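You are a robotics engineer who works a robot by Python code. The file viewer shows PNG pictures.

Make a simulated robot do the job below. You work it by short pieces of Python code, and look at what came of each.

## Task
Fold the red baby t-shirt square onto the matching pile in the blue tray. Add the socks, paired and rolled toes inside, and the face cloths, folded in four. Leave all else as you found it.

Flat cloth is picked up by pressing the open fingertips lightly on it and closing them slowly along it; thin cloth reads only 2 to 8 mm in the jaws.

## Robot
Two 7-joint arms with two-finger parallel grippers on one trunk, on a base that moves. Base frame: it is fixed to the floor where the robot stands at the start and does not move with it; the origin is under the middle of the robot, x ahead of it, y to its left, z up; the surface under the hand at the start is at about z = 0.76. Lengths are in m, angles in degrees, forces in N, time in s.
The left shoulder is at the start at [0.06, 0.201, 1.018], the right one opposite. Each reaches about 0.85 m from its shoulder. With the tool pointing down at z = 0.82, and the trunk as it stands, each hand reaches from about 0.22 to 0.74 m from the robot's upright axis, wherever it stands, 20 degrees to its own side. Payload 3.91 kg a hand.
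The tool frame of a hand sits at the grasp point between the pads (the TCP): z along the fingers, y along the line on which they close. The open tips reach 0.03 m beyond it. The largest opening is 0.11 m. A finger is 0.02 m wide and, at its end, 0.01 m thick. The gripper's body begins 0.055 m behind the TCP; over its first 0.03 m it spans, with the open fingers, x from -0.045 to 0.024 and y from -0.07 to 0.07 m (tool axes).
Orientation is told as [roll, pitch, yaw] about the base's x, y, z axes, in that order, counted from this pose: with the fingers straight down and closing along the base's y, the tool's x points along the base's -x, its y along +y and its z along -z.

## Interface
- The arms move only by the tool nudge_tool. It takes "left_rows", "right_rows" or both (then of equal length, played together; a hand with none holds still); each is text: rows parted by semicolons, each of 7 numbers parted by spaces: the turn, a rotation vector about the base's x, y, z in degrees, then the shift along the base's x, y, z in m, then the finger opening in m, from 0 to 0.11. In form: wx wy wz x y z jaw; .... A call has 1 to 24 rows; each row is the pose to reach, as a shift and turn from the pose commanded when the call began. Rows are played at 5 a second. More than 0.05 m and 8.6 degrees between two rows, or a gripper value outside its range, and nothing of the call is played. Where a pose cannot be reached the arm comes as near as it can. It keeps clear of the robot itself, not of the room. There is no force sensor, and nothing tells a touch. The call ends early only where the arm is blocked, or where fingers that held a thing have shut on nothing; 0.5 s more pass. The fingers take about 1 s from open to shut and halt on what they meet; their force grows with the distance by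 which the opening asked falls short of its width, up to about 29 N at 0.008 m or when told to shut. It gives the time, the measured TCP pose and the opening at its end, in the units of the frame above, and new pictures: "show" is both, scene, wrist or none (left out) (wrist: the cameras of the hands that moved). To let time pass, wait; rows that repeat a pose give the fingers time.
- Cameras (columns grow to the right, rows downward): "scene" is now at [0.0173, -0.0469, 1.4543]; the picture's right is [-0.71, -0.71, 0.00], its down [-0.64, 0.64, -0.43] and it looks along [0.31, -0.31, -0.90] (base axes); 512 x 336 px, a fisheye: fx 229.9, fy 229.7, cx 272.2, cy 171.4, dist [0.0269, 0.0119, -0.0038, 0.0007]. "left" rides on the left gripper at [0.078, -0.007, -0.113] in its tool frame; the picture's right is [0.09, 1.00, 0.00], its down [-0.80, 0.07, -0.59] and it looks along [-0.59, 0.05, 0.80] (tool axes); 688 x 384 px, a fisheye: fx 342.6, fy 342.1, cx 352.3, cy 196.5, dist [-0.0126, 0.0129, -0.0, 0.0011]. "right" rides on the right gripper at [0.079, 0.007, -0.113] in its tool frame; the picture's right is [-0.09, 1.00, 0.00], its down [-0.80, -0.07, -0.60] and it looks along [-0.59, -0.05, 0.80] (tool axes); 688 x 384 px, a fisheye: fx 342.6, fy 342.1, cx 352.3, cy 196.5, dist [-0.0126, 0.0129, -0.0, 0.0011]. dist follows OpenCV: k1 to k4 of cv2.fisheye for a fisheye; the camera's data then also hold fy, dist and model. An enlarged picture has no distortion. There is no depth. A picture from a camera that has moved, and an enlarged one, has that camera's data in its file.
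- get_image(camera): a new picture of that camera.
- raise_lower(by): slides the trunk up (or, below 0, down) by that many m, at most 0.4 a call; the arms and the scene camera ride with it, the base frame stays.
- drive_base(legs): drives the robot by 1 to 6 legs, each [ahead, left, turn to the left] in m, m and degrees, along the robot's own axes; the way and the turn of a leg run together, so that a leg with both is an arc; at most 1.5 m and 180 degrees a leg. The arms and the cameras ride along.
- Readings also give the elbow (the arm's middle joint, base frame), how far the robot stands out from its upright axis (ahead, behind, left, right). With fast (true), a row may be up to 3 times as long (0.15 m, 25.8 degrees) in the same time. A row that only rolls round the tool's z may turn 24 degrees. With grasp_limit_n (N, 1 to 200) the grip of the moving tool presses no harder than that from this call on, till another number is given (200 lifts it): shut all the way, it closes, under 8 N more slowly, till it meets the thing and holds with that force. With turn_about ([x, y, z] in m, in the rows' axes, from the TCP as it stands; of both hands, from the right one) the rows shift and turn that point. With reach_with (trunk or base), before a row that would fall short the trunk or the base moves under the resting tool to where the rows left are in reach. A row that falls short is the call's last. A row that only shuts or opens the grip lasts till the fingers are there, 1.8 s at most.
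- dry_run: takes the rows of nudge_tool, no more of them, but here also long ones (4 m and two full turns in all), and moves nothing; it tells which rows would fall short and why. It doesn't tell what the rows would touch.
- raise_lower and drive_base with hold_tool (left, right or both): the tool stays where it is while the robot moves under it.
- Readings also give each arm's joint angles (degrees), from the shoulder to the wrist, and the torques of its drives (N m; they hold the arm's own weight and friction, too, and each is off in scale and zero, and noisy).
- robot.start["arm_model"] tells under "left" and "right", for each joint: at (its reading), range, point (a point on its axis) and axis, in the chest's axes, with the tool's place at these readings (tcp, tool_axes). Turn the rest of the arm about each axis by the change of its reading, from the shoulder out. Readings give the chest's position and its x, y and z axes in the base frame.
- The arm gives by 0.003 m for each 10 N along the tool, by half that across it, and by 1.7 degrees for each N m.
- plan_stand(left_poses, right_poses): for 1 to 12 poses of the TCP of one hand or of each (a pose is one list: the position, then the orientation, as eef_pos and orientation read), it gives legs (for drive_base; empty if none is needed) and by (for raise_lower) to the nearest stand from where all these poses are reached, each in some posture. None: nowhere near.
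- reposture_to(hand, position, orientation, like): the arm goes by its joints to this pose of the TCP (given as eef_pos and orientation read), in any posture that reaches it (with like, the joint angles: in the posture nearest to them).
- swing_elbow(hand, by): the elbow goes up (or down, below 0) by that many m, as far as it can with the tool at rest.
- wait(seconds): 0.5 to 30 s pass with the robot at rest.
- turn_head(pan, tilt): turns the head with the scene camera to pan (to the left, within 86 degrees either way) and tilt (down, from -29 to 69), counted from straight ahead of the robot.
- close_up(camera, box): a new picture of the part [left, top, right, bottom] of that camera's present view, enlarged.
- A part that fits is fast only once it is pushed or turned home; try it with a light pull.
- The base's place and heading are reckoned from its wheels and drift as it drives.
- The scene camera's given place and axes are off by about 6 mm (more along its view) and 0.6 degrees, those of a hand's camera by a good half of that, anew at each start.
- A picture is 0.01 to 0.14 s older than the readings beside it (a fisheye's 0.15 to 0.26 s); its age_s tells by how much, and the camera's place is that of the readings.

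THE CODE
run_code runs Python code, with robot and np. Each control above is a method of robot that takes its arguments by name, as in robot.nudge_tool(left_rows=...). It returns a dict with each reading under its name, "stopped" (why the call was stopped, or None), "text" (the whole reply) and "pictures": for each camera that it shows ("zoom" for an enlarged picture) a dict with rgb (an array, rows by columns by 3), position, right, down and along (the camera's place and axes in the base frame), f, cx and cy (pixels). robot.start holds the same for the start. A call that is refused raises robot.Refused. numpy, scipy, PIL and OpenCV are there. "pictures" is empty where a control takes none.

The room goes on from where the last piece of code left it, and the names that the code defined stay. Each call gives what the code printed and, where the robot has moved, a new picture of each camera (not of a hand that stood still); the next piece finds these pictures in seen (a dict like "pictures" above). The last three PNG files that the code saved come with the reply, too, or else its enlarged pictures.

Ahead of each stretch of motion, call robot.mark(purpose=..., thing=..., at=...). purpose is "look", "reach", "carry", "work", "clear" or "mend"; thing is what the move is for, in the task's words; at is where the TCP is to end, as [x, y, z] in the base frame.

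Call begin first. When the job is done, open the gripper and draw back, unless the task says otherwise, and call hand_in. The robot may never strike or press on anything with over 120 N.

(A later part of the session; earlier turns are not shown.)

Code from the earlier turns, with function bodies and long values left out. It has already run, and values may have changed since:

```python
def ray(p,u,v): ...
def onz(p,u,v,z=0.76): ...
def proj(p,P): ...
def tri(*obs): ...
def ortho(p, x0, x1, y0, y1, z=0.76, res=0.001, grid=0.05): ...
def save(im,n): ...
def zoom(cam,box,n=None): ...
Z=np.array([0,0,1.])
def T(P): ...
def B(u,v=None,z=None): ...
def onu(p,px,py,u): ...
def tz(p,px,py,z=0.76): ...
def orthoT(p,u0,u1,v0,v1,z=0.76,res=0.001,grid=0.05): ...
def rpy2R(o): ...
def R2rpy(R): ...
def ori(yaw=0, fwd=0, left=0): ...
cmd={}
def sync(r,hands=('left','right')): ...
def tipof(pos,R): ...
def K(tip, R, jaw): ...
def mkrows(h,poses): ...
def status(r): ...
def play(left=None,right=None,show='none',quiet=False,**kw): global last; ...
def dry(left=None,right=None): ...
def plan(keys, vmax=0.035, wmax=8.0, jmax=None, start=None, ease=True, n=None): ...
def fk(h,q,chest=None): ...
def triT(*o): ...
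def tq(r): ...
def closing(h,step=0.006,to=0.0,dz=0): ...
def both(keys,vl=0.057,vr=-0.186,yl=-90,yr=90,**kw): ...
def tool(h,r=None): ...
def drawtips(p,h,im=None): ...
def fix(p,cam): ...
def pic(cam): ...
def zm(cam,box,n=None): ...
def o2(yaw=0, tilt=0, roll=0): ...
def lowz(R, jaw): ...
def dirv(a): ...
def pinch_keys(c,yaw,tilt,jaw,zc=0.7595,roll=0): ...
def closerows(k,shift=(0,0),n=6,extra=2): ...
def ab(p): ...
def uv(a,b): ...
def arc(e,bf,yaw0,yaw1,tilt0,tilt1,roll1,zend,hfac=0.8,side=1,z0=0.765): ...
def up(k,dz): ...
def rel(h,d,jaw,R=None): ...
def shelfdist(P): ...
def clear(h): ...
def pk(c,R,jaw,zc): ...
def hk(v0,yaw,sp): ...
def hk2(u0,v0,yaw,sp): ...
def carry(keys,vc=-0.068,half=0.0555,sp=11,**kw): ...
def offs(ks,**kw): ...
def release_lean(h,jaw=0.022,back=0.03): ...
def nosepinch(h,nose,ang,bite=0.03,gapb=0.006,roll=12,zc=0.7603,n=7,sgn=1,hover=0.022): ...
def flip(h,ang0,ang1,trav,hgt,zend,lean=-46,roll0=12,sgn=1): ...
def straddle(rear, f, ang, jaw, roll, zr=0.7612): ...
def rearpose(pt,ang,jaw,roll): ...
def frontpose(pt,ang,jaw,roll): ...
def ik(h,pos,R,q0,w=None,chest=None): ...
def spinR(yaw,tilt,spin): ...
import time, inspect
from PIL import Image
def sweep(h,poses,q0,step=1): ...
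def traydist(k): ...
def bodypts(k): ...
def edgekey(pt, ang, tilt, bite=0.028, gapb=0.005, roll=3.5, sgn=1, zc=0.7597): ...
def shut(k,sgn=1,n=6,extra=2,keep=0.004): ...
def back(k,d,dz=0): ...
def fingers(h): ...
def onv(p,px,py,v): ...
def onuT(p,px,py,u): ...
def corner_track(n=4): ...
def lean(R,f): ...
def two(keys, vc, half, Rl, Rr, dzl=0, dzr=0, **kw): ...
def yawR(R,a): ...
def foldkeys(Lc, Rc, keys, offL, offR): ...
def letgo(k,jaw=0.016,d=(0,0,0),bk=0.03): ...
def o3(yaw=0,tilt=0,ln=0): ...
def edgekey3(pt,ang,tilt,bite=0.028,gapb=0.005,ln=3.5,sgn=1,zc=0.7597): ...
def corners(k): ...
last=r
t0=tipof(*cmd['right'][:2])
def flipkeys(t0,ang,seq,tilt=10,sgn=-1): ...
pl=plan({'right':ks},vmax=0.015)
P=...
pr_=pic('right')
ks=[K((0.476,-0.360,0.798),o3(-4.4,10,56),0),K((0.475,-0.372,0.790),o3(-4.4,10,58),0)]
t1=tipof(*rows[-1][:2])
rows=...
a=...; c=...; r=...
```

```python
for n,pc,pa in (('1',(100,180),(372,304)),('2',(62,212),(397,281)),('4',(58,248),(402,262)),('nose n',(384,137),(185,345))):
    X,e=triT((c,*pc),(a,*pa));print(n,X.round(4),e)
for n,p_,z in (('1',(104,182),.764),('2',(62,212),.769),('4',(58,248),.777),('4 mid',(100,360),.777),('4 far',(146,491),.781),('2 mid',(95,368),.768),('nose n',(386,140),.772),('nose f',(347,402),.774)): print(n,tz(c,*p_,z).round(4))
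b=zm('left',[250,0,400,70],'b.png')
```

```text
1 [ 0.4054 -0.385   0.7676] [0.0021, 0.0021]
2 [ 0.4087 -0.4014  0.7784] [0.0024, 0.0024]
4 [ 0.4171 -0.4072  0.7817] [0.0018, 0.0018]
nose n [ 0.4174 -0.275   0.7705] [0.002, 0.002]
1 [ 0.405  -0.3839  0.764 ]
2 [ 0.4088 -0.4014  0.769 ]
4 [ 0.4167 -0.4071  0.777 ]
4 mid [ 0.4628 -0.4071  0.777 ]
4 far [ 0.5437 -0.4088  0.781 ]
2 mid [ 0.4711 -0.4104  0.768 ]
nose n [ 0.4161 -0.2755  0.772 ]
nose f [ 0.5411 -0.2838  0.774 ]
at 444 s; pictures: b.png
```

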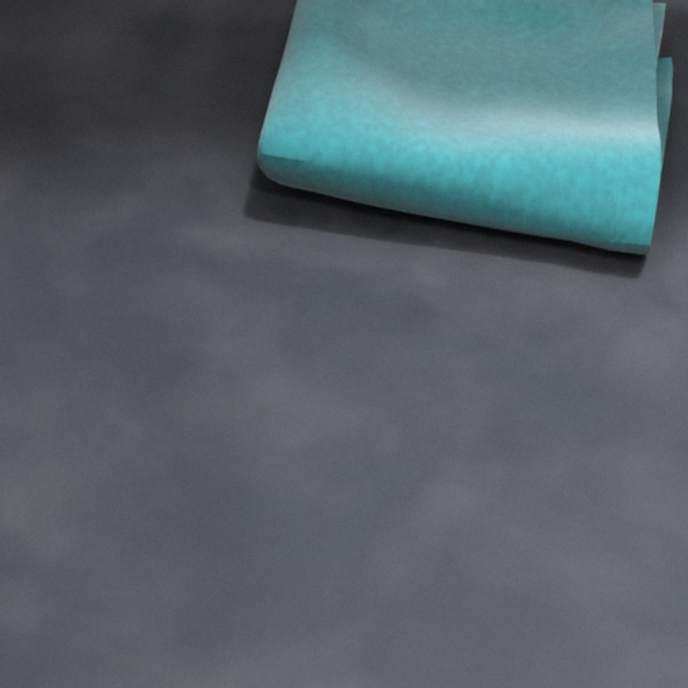

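```python
def inkey(Pin,yaw,tilt,ln,jaw,sgn=1):
    R=o3(yaw,tilt,ln*sgn);tc=np.array(Pin)-T(R[:,1])*sgn*jaw/2-T(R[:,0])*0.01
    return K(tc,R,jaw)
def scoop(Pin,yaw,tilt,j0,dz,hover=0.02,sgn=1,lmax=26):
    ln=lambda j:min(lmax,np.degrees(np.arcsin(min(1,dz/(j+0.006)))))
    k=inkey(Pin,yaw,tilt,ln(j0),j0,sgn)
    js=list(np.arange(j0-0.0055,0.006,-0.0055))
    return k,[inkey(Pin,yaw,tilt,ln(j),j,sgn) for j in js]
Pin=(0.462,-0.370,0.772)
k,rows=scoop(Pin,-3,15,0.047,0.0122)
rows+=[[rows[-1][0]+B(0,0.002,0),rows[-1][1],0],[rows[-1][0]+B(0,0.002,0.002),rows[-1][1],0]]
print(corners(k),corners(rows[3]),corners(rows[4]))
robot.mark(purpose='reach',thing='folded teal face cloth',at=k[0].tolist())
rows=plan({'right':[up(k,0.024),k]},vmax=[0.015,0.007])['right']+rows
r=dry(right=rows)
if 'every row' in r['text']:
    r=play(right=rows)
    c=zm('right',[230,0,560,250],'c.png');a=zm('scene',[240,240,310,310],'a.png')
```

```text
[[0.4596, -0.4157, 0.7612], [0.462, -0.37, 0.772]] [[0.4608, -0.393, 0.7622], [0.462, -0.37, 0.772]] [[0.4611, -0.3875, 0.7635], [0.462, -0.37, 0.772]]
every row is in reach
t=447.2 stopped=None
 left tip [0.4696 0.0602 0.8999] err [-0.5  0.1 -0.1] rot 0.2 gap 0.0310 elbow [0.19 0.36 1.12] q [ 85  74  68 100 -31  66  80]
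 right tip [ 0.472  -0.3743  0.775 ] err [ 0.5 -0.7  0.5] rot 0.2 gap 0.0076 elbow [ 0.46 -0.39  1.28] q [  -7   67  -40  123  115   48 -119]
at 447 s; pictures: scene, right, c.png, a.png
```

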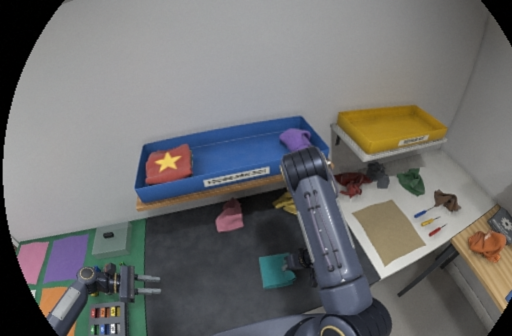

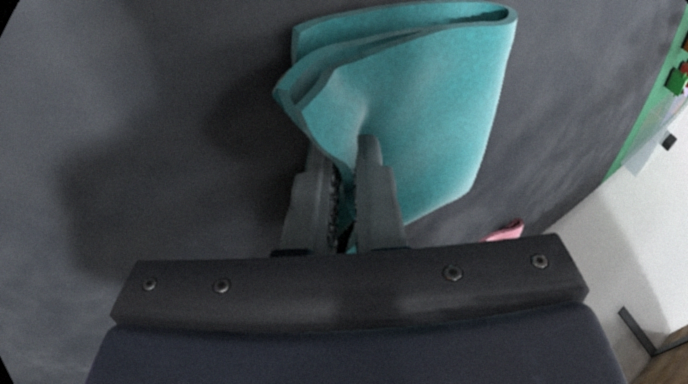

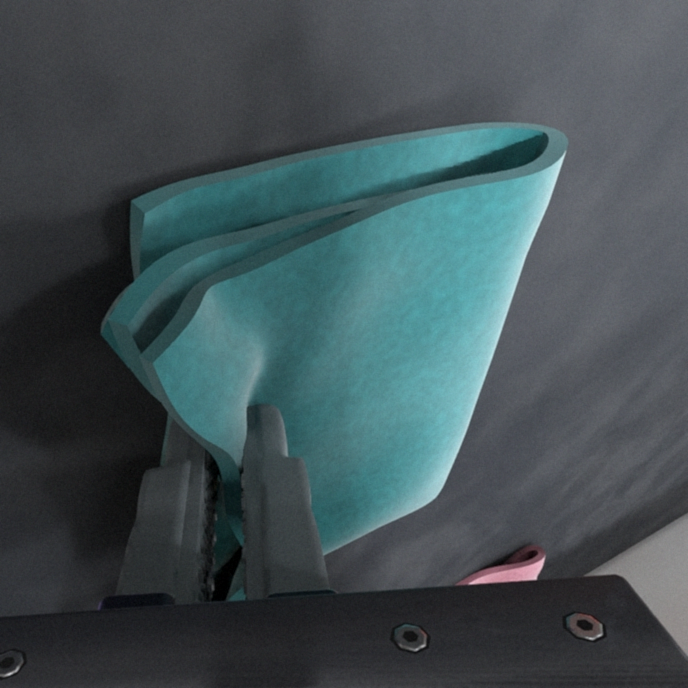

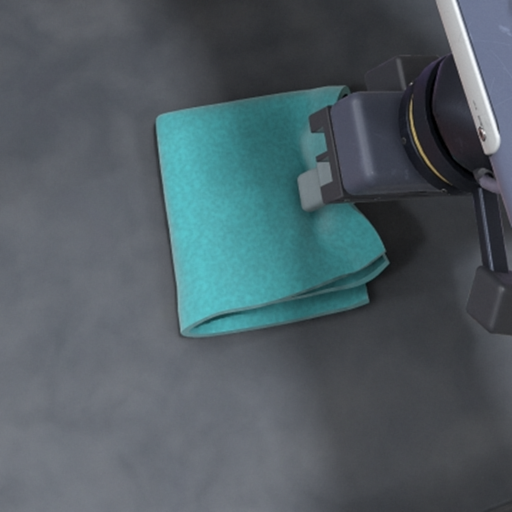

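```python
robot.mark(purpose='carry',thing='folded teal face cloth to the blue tray',at=B(0.74,-0.32,1.15).tolist())
t1=tipof(*cmd['right'][:2])
r=play(**plan({'right':[K(t1+[0,0.006,0.028],o3(-3,15,26),0)]},vmax=0.009))
c=zm('right',[230,0,560,250],'c.png');a=zm('scene',[250,245,310,305],'a.png')
```

```text
t=448.5 stopped=None
 left tip [0.4695 0.0603 0.8999] err [-0.6  0.3 -0.1] rot 0.2 gap 0.0310 elbow [0.19 0.36 1.12] q [ 85  74  68 100 -31  66  80]
 right tip [ 0.4713 -0.3684  0.8026] err [-0.1 -0.8  0.2] rot 0.3 gap 0.0076 elbow [ 0.45 -0.39  1.31] q [ -11   62  -41  126  112   46 -116]
at 449 s; pictures: scene, right, c.png, a.png
```

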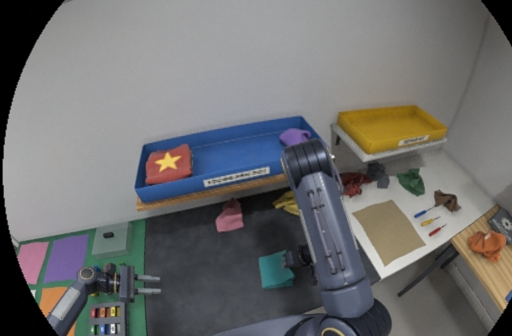

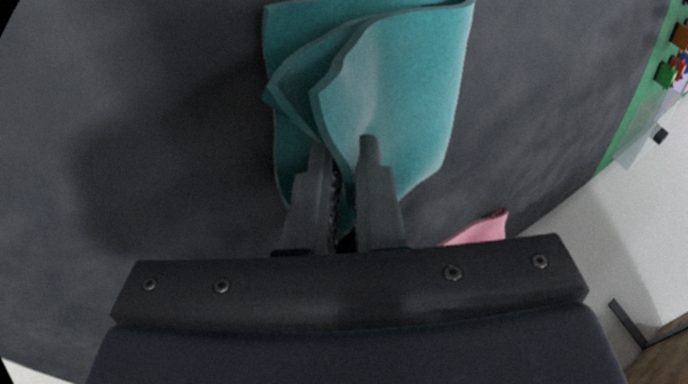

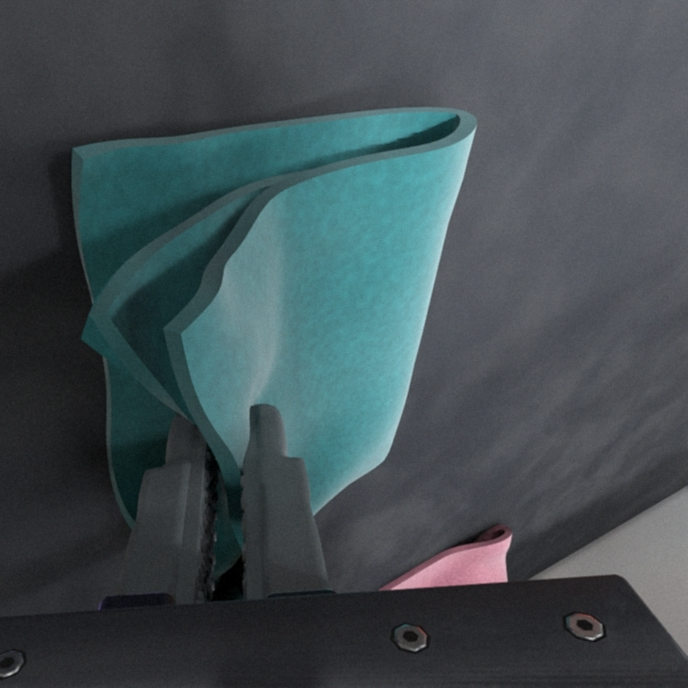

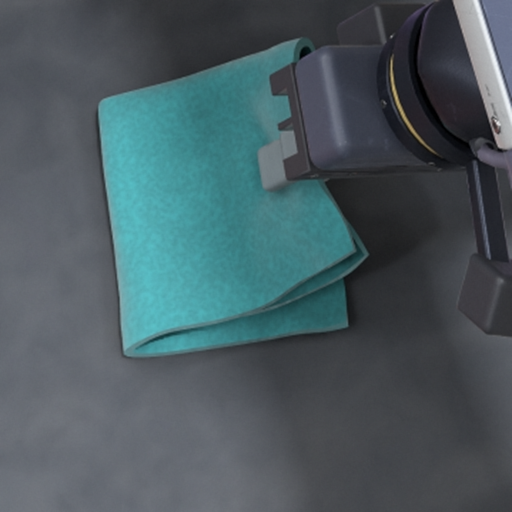

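```python
robot.mark(purpose='mend',thing='teal face cloth: level the layers, then grip all four',at=B(0.465,-0.37,0.81).tolist())
print('before',tz(c,77,155,.764),tz(c,476,128,.772),tz(c,390,455,.774))
t1=tipof(*cmd['right'][:2])
r=play(**plan({'right':[K(t1+[-0.002,0.022,0.02],o3(-6,15,26),0),K(t1+[-0.004,0.026,0.0],o3(-8,15,28),0),K(t1+[-0.004,0.018,-0.018],o3(-8,15,30),0)]},vmax=0.009))
c=zm('right',[200,0,560,250],'c.png');a=zm('scene',[245,245,305,305],'a.png')
```

```text
before [ 0.4053 -0.378   0.764 ] [ 0.4294 -0.2638  0.772 ] [ 0.5599 -0.2827  0.774 ]
t=450.8 stopped=None
 left tip [0.4693 0.0603 0.8999] err [-0.7  0.3 -0.1] rot 0.2 gap 0.0310 elbow [0.19 0.36 1.12] q [ 85  74  68 100 -31  66  80]
 right tip [ 0.4667 -0.3499  0.7849] err [-0.6 -0.4  0.4] rot 0.1 gap 0.0074 elbow [ 0.46 -0.39  1.28] q [  -8   67  -38  127  120   51 -118]
at 451 s; pictures: scene, right, c.png, a.png
```

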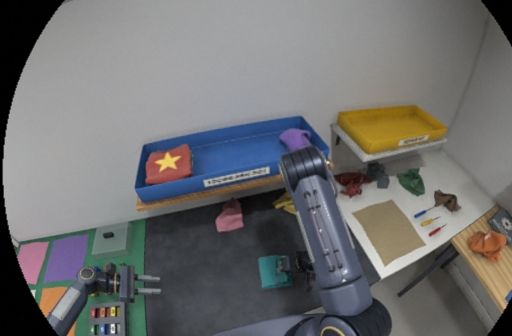

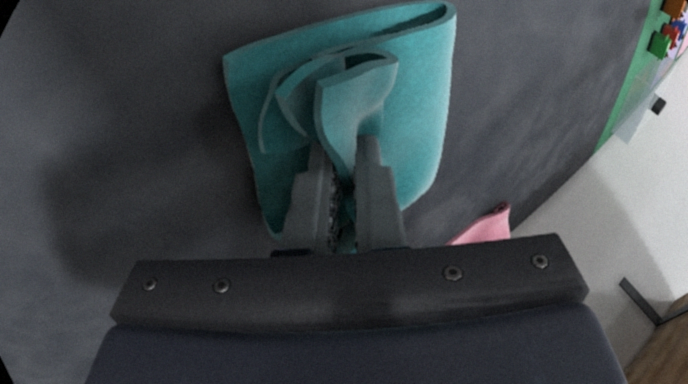

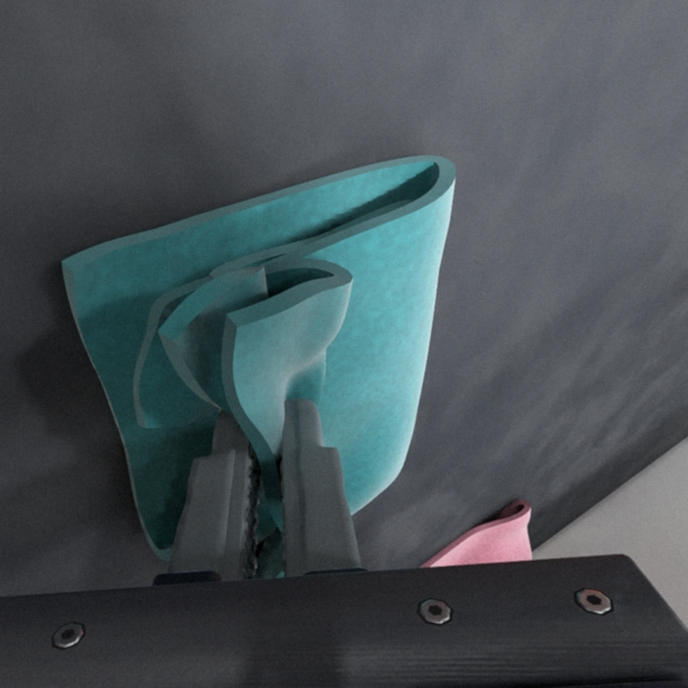

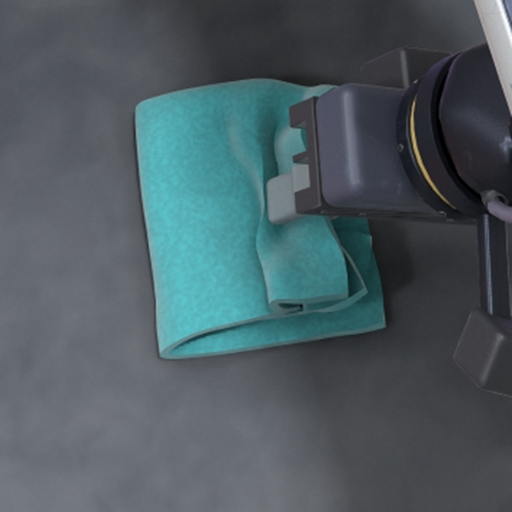

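```python
t1=tipof(*cmd['right'][:2])
rows=plan({'right':[K(t1+[0,-0.008,0.012],o3(-8,15,34),0),K(t1+[-0.002,-0.022,0.006],o3(-8,15,42),0),K(t1+[-0.003,-0.025,-0.002],o3(-8,15,44),0)]},vmax=0.008,ease=False)['right']
rows+=letgo(rows[-1],jaw=0.022)[:2];t2=tipof(*rows[-1][:2])
rows+=plan({'right':[K(t2+[0,0.002,0.016],o3(-8,15,36),0.026),K(t2+[0,0,0.034],o3(-8,15,18),0.04)]},start={'right':rows[-1]},vmax=[0.008,0.012],ease=False)['right']
r=dry(right=rows)
if 'every row' in r['text']:
    r=play(right=rows)
    c=zm('right',[230,0,600,270],'c.png');a=zm('scene',[245,245,305,305],'a.png')
```

```text
every row is in reach
t=455.1 stopped=None
 left tip [0.4696 0.0604 0.8998] err [-0.5  0.3 -0.2] rot 0.2 gap 0.0310 elbow [0.19 0.36 1.12] q [ 85  74  68 100 -31  66  80]
 right tip [ 0.4652 -0.3688  0.8231] err [-0.2 -0.7  0.3] rot 0.2 gap 0.0404 elbow [ 0.42 -0.35  1.34] q [ -21   58  -43  132  122   38 -116]
at 455 s; pictures: scene, right, c.png, a.png
```

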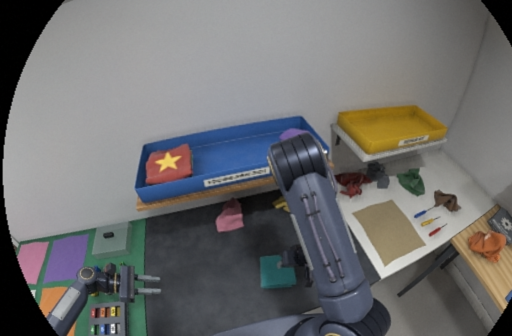

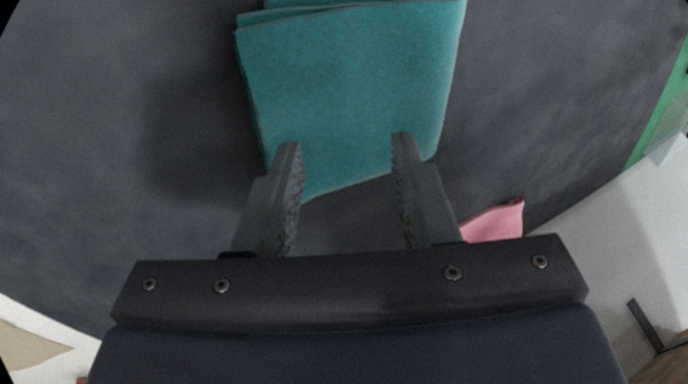

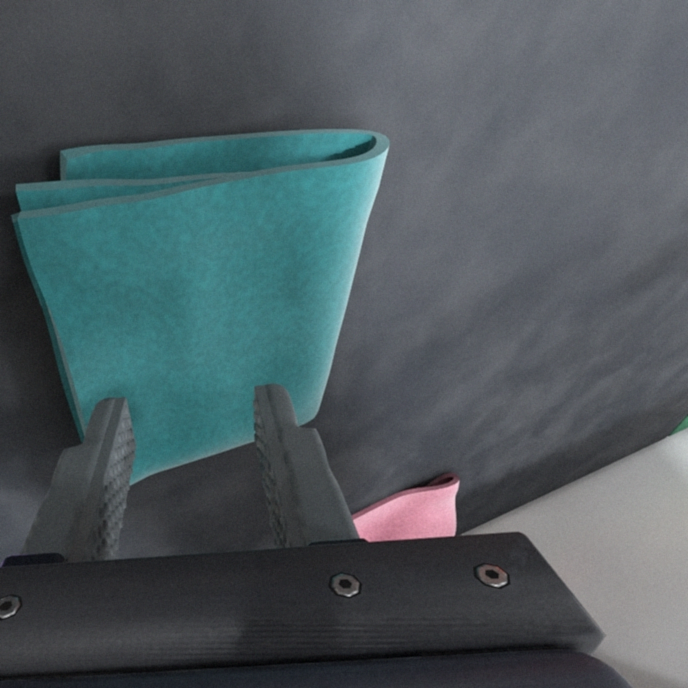

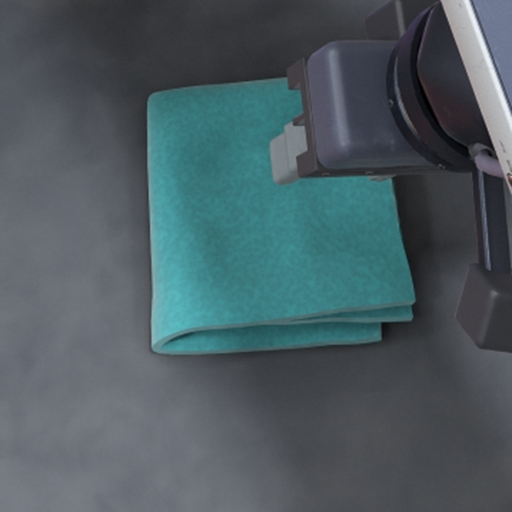

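```python
for n,p_,z in (('1',(62,155),.764),('2',(17,186),.769),('4',(12,217),.777),('4 mid',(52,330),.777),('2 mid',(62,385),.768),('nose n',(388,147),.772),('nose f',(315,415),.774)): print(n,tz(c,*p_,z).round(4))
def scoop(Pin,yaw,tilt,j0,dz,sgn=1,lmax=25):
    ln=lambda j:min(lmax,np.degrees(np.arcsin(min(1,dz/j))))
    k=inkey(Pin,yaw,tilt,ln(j0),j0,sgn)
    rows=[inkey(Pin,yaw,tilt,ln(j),j,sgn) for j in np.arange(j0-0.0055,0.008,-0.0055)]
    y=rows[-1][1][:,1]*sgn
    return k,rows+[[rows[-1][0]+y*0.002,rows[-1][1],0],[rows[-1][0]+y*0.002+Z*0.002,rows[-1][1],0]]
k,rows=scoop((0.472,-0.357,0.7692),-12,15,0.052,0.0093)
for q_ in [k]+rows[2:6]: print(corners(q_),round(q_[2],3))
```

```text
1 [ 0.399  -0.3755  0.764 ]
2 [ 0.4007 -0.3917  0.769 ]
4 [ 0.4051 -0.3966  0.777 ]
4 mid [ 0.4436 -0.4029  0.777 ]
2 mid [ 0.474  -0.4121  0.768 ]
nose n [ 0.4302 -0.2666  0.772 ]
nose f [ 0.5526 -0.2986  0.774 ]
[[0.4614, -0.407, 0.7599], [0.472, -0.357, 0.7692]] 0.052
[[0.4649, -0.3905, 0.7599], [0.472, -0.357, 0.7692]] 0.036
[[0.4661, -0.3849, 0.7599], [0.472, -0.357, 0.7692]] 0.03
[[0.4673, -0.3792, 0.7599], [0.472, -0.357, 0.7692]] 0.025
[[0.4684, -0.3738, 0.7612], [0.472, -0.357, 0.7692]] 0.019
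at 455 s; pictures: none, as the robot has not moved
```

```python
k,rows=scoop((0.459,-0.3595,0.7692),-13,15,0.052,0.0093);print(corners(k))
rows=plan({'right':[up(k,0.026),k]},vmax=[0.015,0.007])['right']+rows
t1=tipof(*rows[-1][:2])
rows+=plan({'right':[K(t1+[0.002,0.008,0.03],o3(-13,15,25),0)]},start={'right':rows[-1]},vmax=0.009)['right']
r=dry(right=rows)
if 'every row' in r['text']:
    r=play(right=rows)
    c=zm('right',[230,0,560,250],'c.png');a=zm('scene',[245,245,305,305],'a.png')
```

```text
[[0.4475, -0.4094, 0.7599], [0.459, -0.3595, 0.7692]]
every row is in reach
t=459.7 stopped=None
 left tip [0.4695 0.0604 0.9   ] err [-0.6  0.4  0. ] rot 0.2 gap 0.0310 elbow [0.19 0.36 1.12] q [ 85  74  68 100 -31  66  80]
 right tip [ 0.469  -0.3589  0.8014] err [-0.2  0.2 -0.1] rot 0.4 gap 0.0094 elbow [ 0.45 -0.36  1.3 ] q [ -16   65  -41  130  127   48 -116]
at 460 s; pictures: scene, right, c.png, a.png
```

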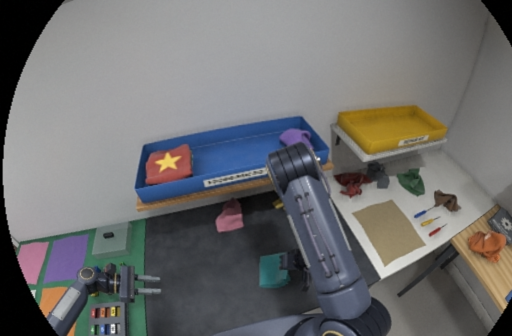

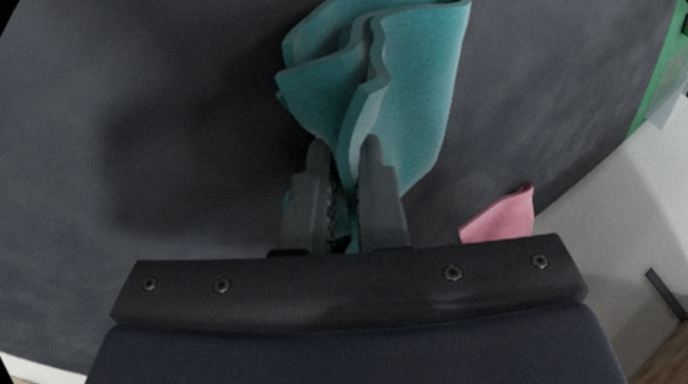

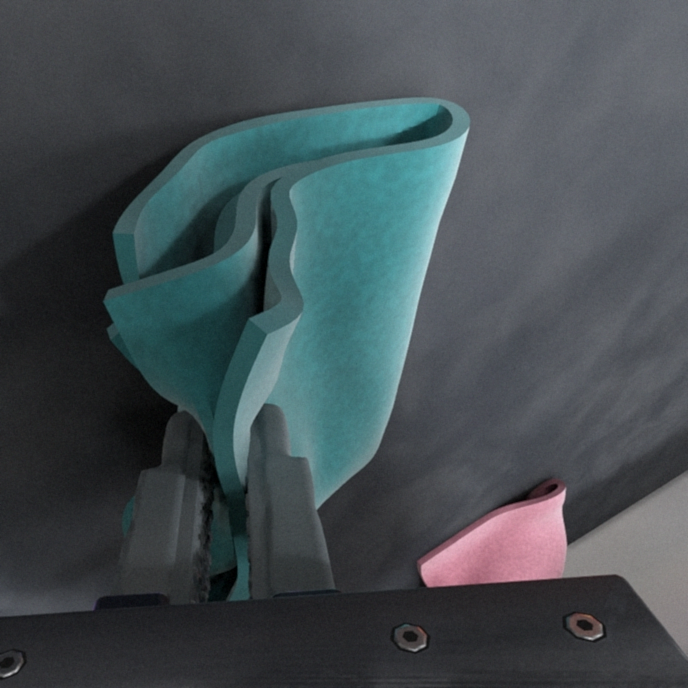

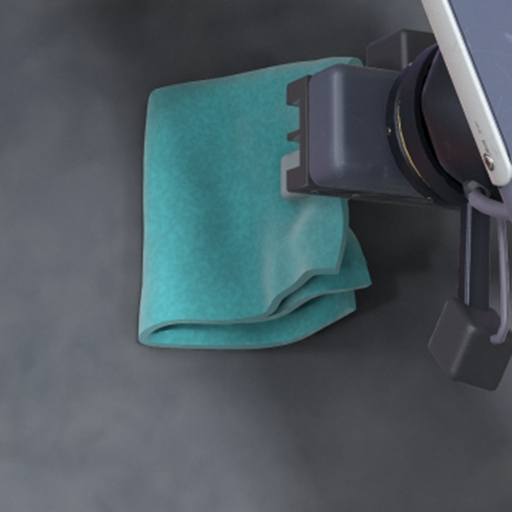

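```python
robot.mark(purpose='carry',thing='folded teal face cloth to the blue tray',at=B(0.75,-0.28,1.15).tolist())
ks=[K((0.475,-0.335,0.87),o3(-9,15,20),0),K((0.49,-0.28,1.08),o3(-2,16,18),0),K((0.56,-0.24,1.26),o3(0,22,24),0),K((0.68,-0.21,1.28),o3(0,28,28),0),K((0.752,-0.192,1.23),o3(0,22,30),0),K((0.758,-0.196,1.187),o3(0,17,32),0),K((0.758,-0.226,1.156),o3(0,15,36),0),K((0.758,-0.252,1.134),o3(0,15,40),0),K((0.758,-0.262,1.125),o3(0,15,42),0)]
for k in ks[4:]: print({n:float(v) for n,v in traydist(k).items()})
pl=plan({'right':ks},vmax=[0.018,0.04,0.04,0.035,0.026,0.016,0.012,0.011,0.008]);print(len(pl['right']));r=dry(**pl)
if 'every row' in r['text']:
    r=play(**pl)
    c=zm('right',[200,0,600,280],'c.png');a=zm('scene',[180,125,260,205],'a.png')
```

```text
{'front': 0.093, 'right': 0.279, 'back': 0.156, 'floor': 0.15, 'wall': 0.133}
{'front': 0.066, 'right': 0.25, 'back': 0.116, 'floor': 0.108, 'wall': 0.119}
{'front': 0.052, 'right': 0.201, 'back': 0.098, 'floor': 0.071, 'wall': 0.116}
{'front': 0.03, 'right': 0.163, 'back': 0.096, 'floor': 0.042, 'wall': 0.116}
{'front': 0.021, 'right': 0.147, 'back': 0.096, 'floor': 0.03, 'wall': 0.116}
35
every row is in reach
t=468.4 stopped=None
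 left tip [0.4701 0.0604 0.9   ] err [0.1 0.4 0. ] rot 0.1 gap 0.0310 elbow [0.19 0.36 1.12] q [ 85  74  68 100 -31  66  80]
 right tip [ 0.7581 -0.2628  1.1247] err [-0.  -0.7 -0.2] rot 0.3 gap 0.0090 elbow [ 0.4  -0.34  1.37] q [-26  54 -52  60  66  75 -20]
at 468 s; pictures: scene, right, c.png, a.png
```

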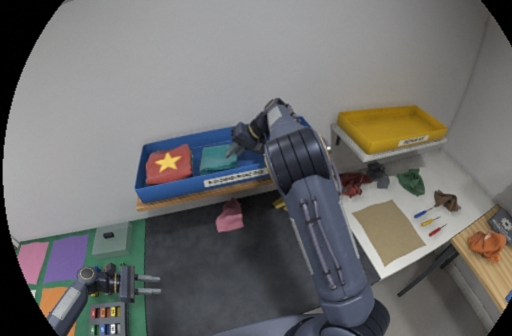

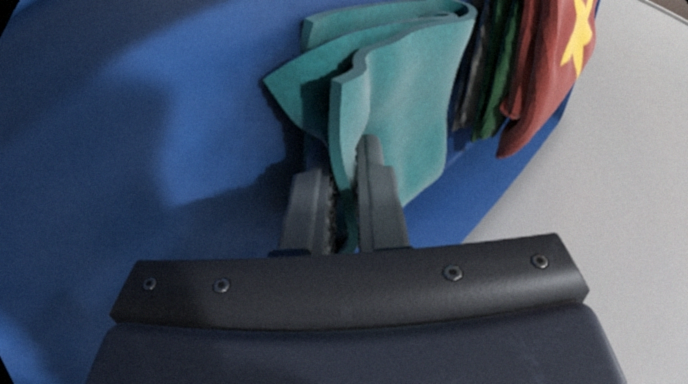

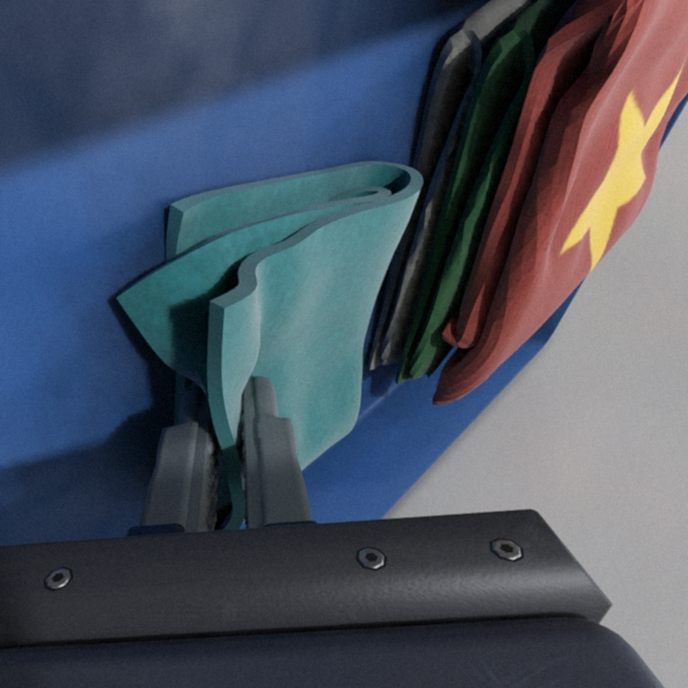

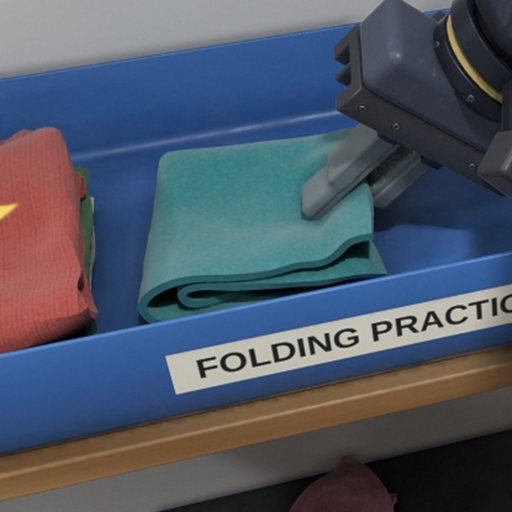

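```python
robot.mark(purpose='clear',thing='folded teal face cloth',at=B(0.72,-0.29,1.23).tolist())
k=cmd['right'];rows=letgo(k,jaw=0.026,bk=0.042,d=(0.010,0,0))
t1=tipof(*rows[-1][:2])
rows+=plan({'right':[K(t1+[-0.008,0.005,0.022],o3(0,18,28),0.034),K((0.735,-0.265,1.205),o3(0,20,10),0.036)]},start={'right':rows[-1]},vmax=0.018,ease=False)['right']
print(min(float(traydist(k)['front']) for k in rows));r=dry(right=rows)
if 'every row' in r['text']:
    r=play(right=rows)
    c=zm('right',[230,0,560,240],'c.png');a=zm('scene',[190,125,255,190],'a.png')
```

```text
0.024
every row is in reach
t=471.1 stopped=None
 left tip [0.47   0.0605 0.9   ] err [-0.   0.5  0. ] rot 0.1 gap 0.0310 elbow [0.19 0.36 1.12] q [ 84  74  68 100 -31  66  80]
 right tip [ 0.7345 -0.2653  1.2054] err [-0.6 -0.3  0.3] rot 0.2 gap 0.0360 elbow [ 0.34 -0.27  1.39] q [-46  54 -70  54  42  76  -6]
at 471 s; pictures: scene, right, c.png, a.png
```

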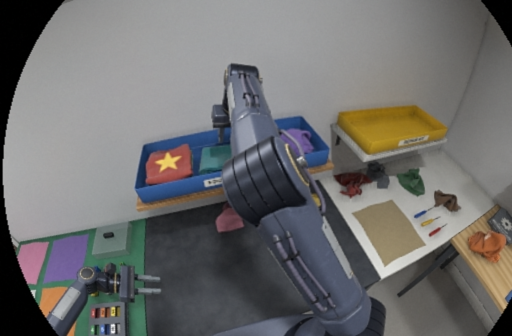

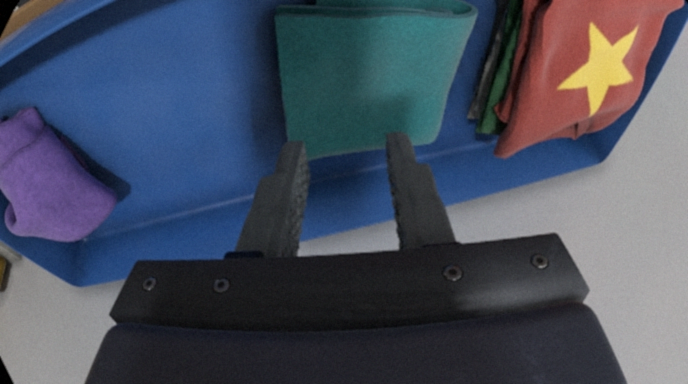

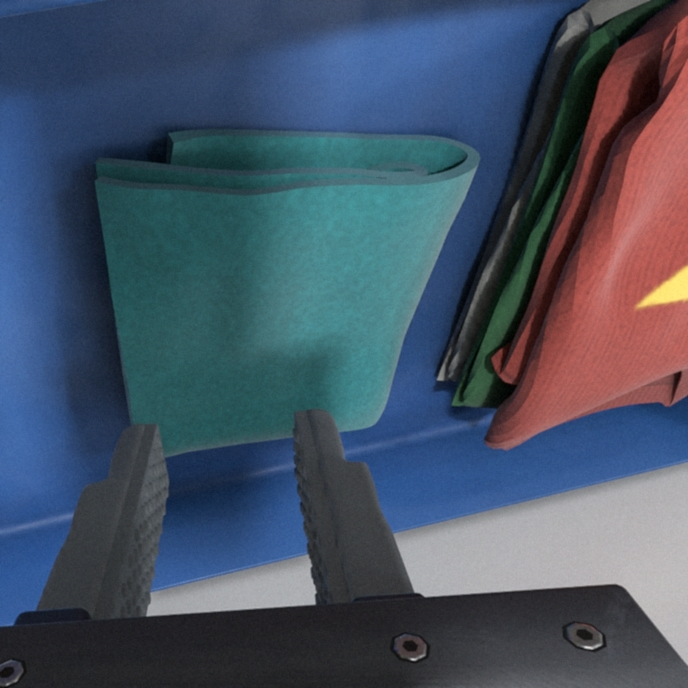

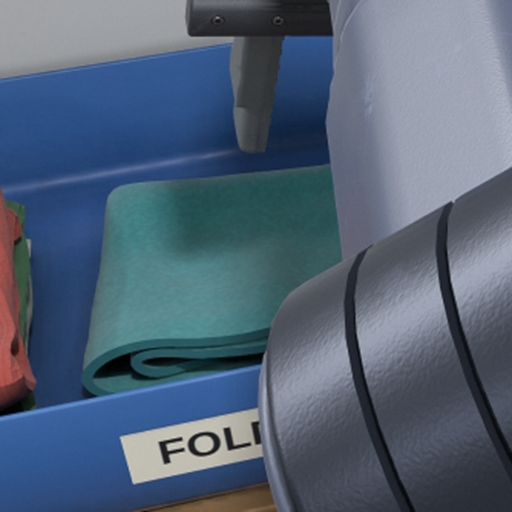

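```python
for n,p_,z in (('1',(172,140),1.1085),('2',(95,163),1.114),('4',(95,182),1.122),('nose n',(480,160),1.116),('nose f',(385,420),1.12),('far r',(140,455),1.122)): print(n,tz(c,*p_,z).round(4))
sP=zm('scene',[205,192,255,242],'a.png');lP=zm('left',[80,0,200,80],'b.png')
```

```text
1 [ 0.6936 -0.261   1.1085]
2 [ 0.6937 -0.2866  1.114 ]
4 [ 0.6956 -0.2877  1.122 ]
nose n [ 0.7147 -0.154   1.116 ]
nose f [ 0.8391 -0.1727  1.12  ]
far r [ 0.8237 -0.3029  1.122 ]
at 471 s; pictures: a.png, b.png
```

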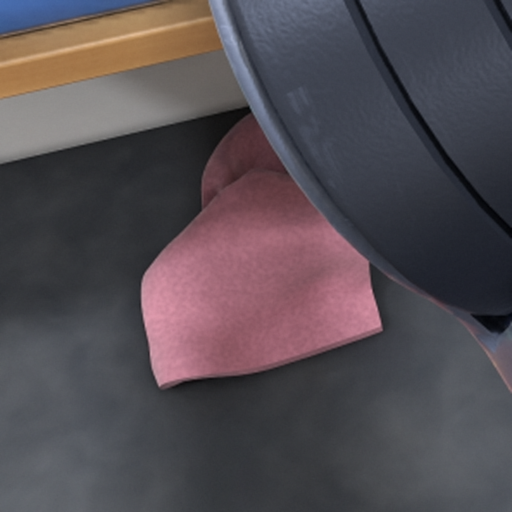

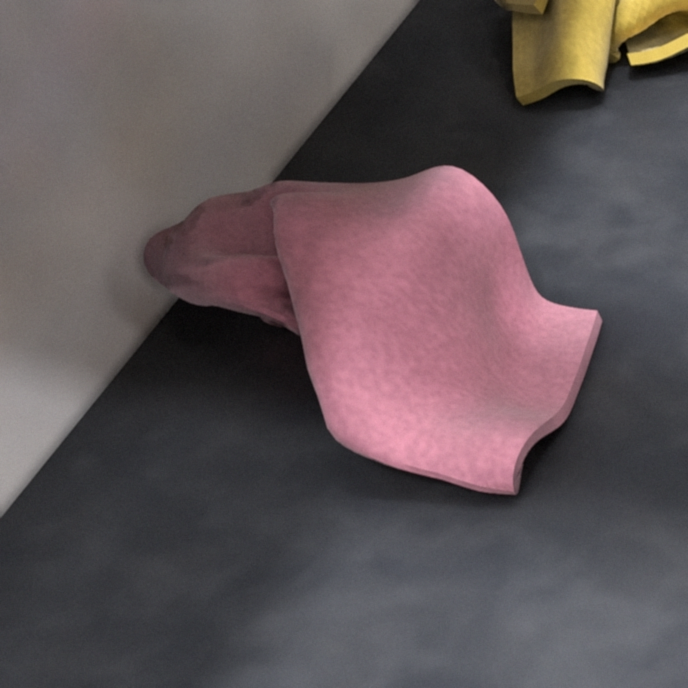

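```python
print(triT((sP,382,326),(lP,596,311)),tz(sP,382,326,.764),tz(lP,596,311,.764),tz(lP,545,298,.764),tz(sP,371,280,.765))
kA=edgekey((0.731,-0.269),90,30)
robot.mark(purpose='reach',thing='pink face cloth, near corner',at=kA[0].tolist())
pL=plan({'left':[K((0.50,-0.02,0.885),lean(o2(55,-35),15),0.032),K((0.61,-0.19,0.83),o2(8,30,-4),0.033),K((0.70,-0.245,0.795),o2(0,33,2),0.033),up(kA,0.014)]},vmax=[0.03,0.035,0.025,0.016])['left']
pR=plan({'right':[K((0.60,-0.33,1.235),o2(-25,12,22),0.036),K((0.50,-0.42,1.13),o2(-80,-40,10),0.036),K((0.46,-0.42,0.96),o2(-115,-88),0.036)]},vmax=0.04)['right']
print(len(pL),len(pR));n=max(len(pL)+3,len(pR))
pL=[cmd['left']]*(n-len(pL))+pL;pR+=[pR[-1]]*(n-len(pR))
r=dry(left=pL,right=pR)
q=sweep('left',pL,last['left_joint angles'],4)
```

```text
(array([ 0.7247, -0.2756,  0.7633]), [0.0011, 0.0011]) [ 0.7256 -0.2755  0.764 ] [ 0.7226 -0.2737  0.764 ] [ 0.7454 -0.2789  0.764 ] [ 0.7546 -0.2763  0.765 ]
23 21
every row is in reach
0 [84, 74, 68, 100, -31, 66, 80] 0.0 elbow [0.19, 0.36, 1.11] wr [0.47, 0.27, 1.01]
4 [79, 71, 68, 102, -37, 64, 80] 0.0 elbow [0.22, 0.36, 1.13] wr [0.49, 0.24, 1.04]
8 [60, 64, 63, 108, -55, 57, 85] 0.0 elbow [0.31, 0.32, 1.19] wr [0.52, 0.12, 1.09]
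12 [35, 64, 53, 112, -84, 52, 102] 0.0 elbow [0.41, 0.24, 1.22] wr [0.51, -0.03, 1.09]
16 [11, 74, 43, 105, -113, 60, 113] 0.0 elbow [0.47, 0.11, 1.2] wr [0.5, -0.16, 1.06]
20 [-1, 85, 38, 84, -118, 60, 101] 0.0 elbow [0.49, 0.03, 1.17] wr [0.54, -0.24, 1.01]
24 [-6, 95, 40, 59, -110, 57, 82] 0.0 elbow [0.49, -0.02, 1.12] wr [0.61, -0.27, 0.98]
25 [-6, 96, 40, 56, -109, 57, 80] 0.0 elbow [0.49, -0.02, 1.12] wr [0.62, -0.27, 0.98]
at 471 s; pictures: scene
```

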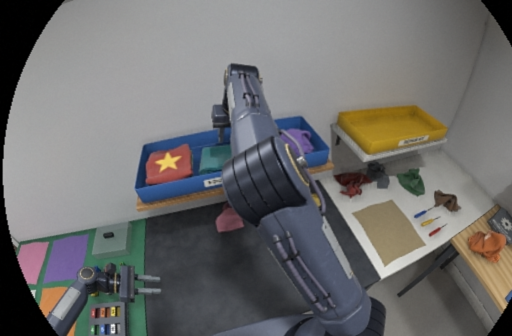

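```python
kA=edgekey((0.733,-0.2757),89,32)
pL=plan({'left':[K((0.50,-0.02,0.885),lean(o2(55,-35),15),0.032),K((0.61,-0.195,0.825),o2(8,32,-4),0.033),K((0.70,-0.25,0.792),o2(0,35,2),0.033),up(kA,0.014)]},vmax=[0.03,0.035,0.025,0.016])['left']
n=max(len(pL)+3,len(pR));pL=[cmd['left']]*(n-len(pL))+pL
r=play(left=pL,right=pR);print(clear('left'),fingers('left'))
a=zm('left',[250,60,480,260],'a.png')
```

```text
t=478.7 stopped=None
 left tip [ 0.7412 -0.2637  0.7804] err [-0.5  0.6  0.2] rot 0.1 gap 0.0340 elbow [ 0.49 -0.03  1.14] q [  -8   94   35   58 -108   54   84]
 right tip [ 0.4601 -0.4214  0.96  ] err [-0.  -1.4 -0. ] rot 0.3 gap 0.0360 elbow [ 0.39 -0.58  1.27] q [ 29  55 -32 112  71 100  -2]
0.078 [array([ 0.733 , -0.2805,  0.7742]), array([ 0.7324, -0.2466,  0.776 ])]
at 479 s; pictures: scene, right, left, a.png
```

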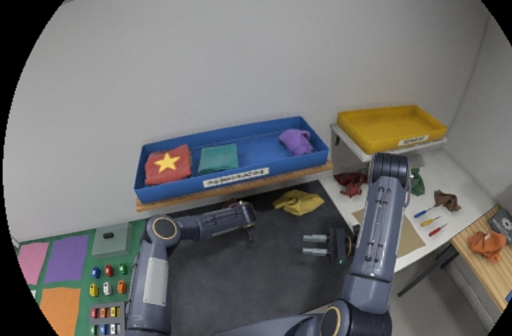

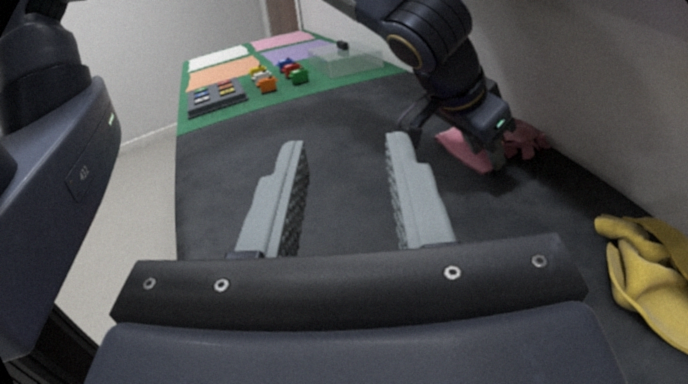

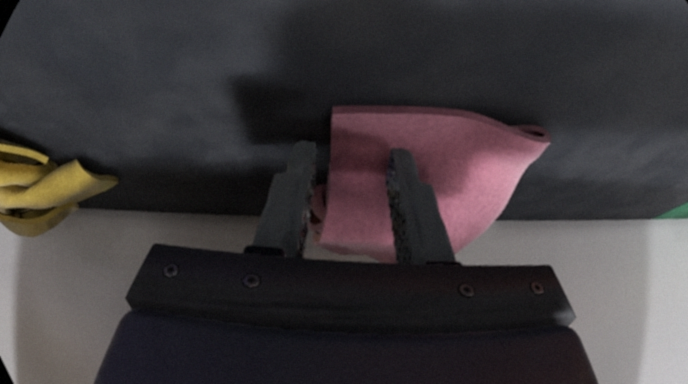

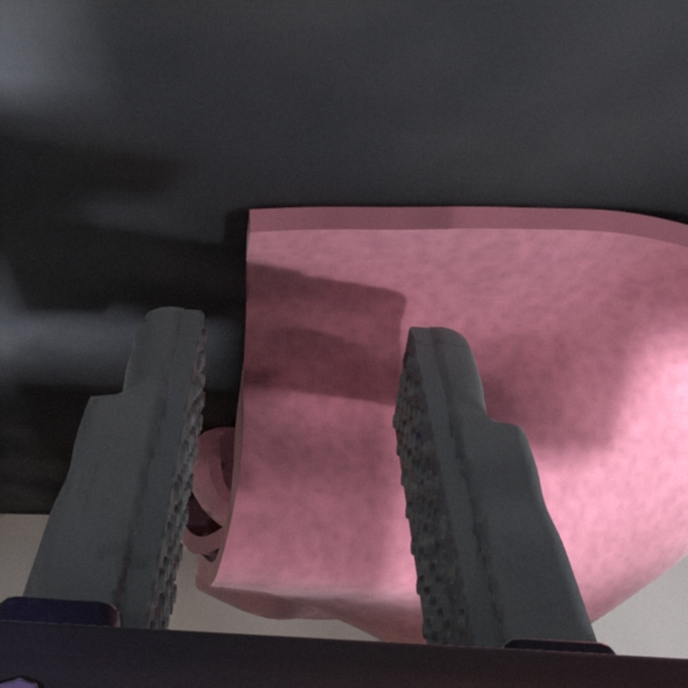

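```python
c0=tz(a,248,231,.764);e0=tz(a,246,290,.764);print(c0,e0)
kA=edgekey((c0[0]+0.010,np.interp(c0[0]+0.01,[c0[0],e0[0]],[c0[1],e0[1]])),89,32)
r=play(left=plan({'left':[kA]},vmax=0.006,ease=False)['left']+shut(kA))
b=zm('left',[270,80,450,240],'b.png')
if last['left_finger_gap']>0.0025:
    robot.mark(purpose='work',thing='pink face cloth: draw out and let hang by a corner',at=B(0.52,-0.20,1.16).tolist())
    ks=[K((0.70,-0.25,0.795),o2(2,34,4),0),K((0.58,-0.22,0.885),o2(22,32,8),0),K((0.52,-0.205,1.03),o2(48,27,10),0),K((0.515,-0.20,1.15),o2(60,25,8),0)]
    pl=plan({'left':ks},vmax=[0.02,0.028,0.028,0.024]);r=dry(**pl)
    if 'every row' in r['text']:
        r=play(**pl);time.sleep(2.3)
        a=zm('scene',[170,170,290,290],'a.png')
```

```text
[ 0.724  -0.2754  0.764 ] [ 0.742  -0.2751  0.764 ]
t=481.0 stopped=None
 left tip [ 0.7424 -0.2511  0.7676] err [-0.2  0.1  0.8] rot 0.3 gap 0.0056 elbow [ 0.49 -0.03  1.13] q [  -7   94   34   58 -109   52   84]
 right tip [ 0.4601 -0.4214  0.9601] err [-0.  -1.4  0.1] rot 0.2 gap 0.0360 elbow [ 0.39 -0.58  1.27] q [ 29  55 -32 112  71 100  -2]
every row is in reach
t=486.0 stopped=None
 left tip [ 0.5149 -0.1993  1.1498] err [-0.1  0.5 -0.3] rot 0.6 gap 0.0054 elbow [ 0.37 -0.01  1.39] q [-28  48  34  75 -50 106 128]
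 right tip [ 0.4598 -0.4206  0.9599] err [-0.3 -0.5 -0.1] rot 0.2 gap 0.0360 elbow [ 0.39 -0.58  1.27] q [ 29  55 -32 112  71 100  -2]
at 488 s; pictures: scene, left, b.png, a.png
```

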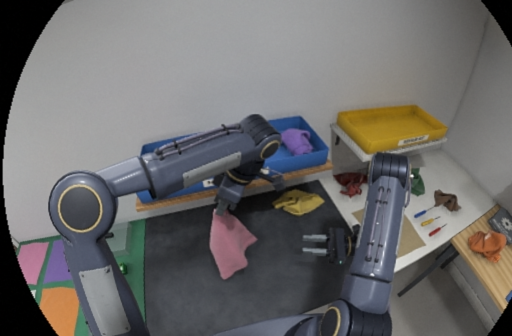

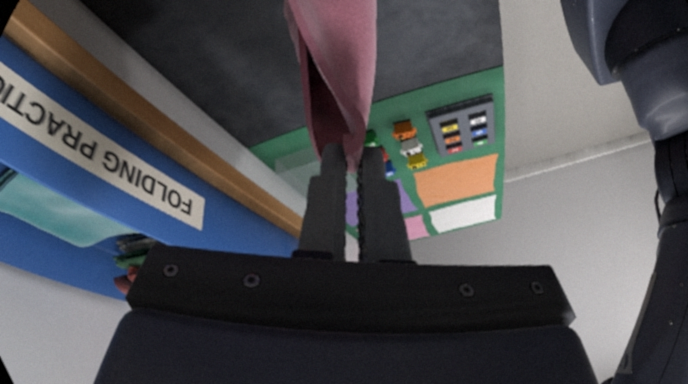

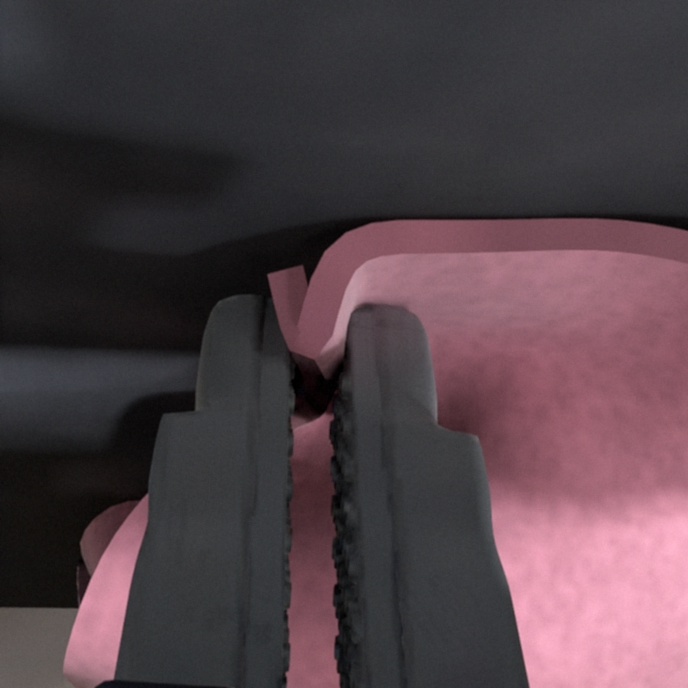

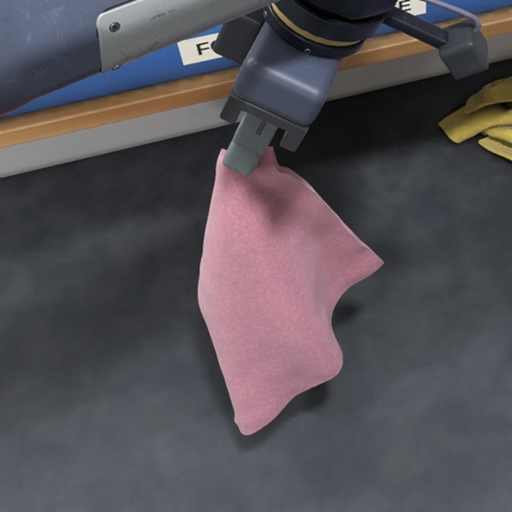

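```python
a=zm('scene',[195,195,285,285],'a.png');b=zm('left',[250,0,430,180],'b.png');pr_=pic('right');Image.fromarray(pr_['rgb'][:200,200:600]).resize((1200,600),Image.LANCZOS).save('c.png')
```

```text
at 489 s; pictures: a.png, b.png, c.png
```

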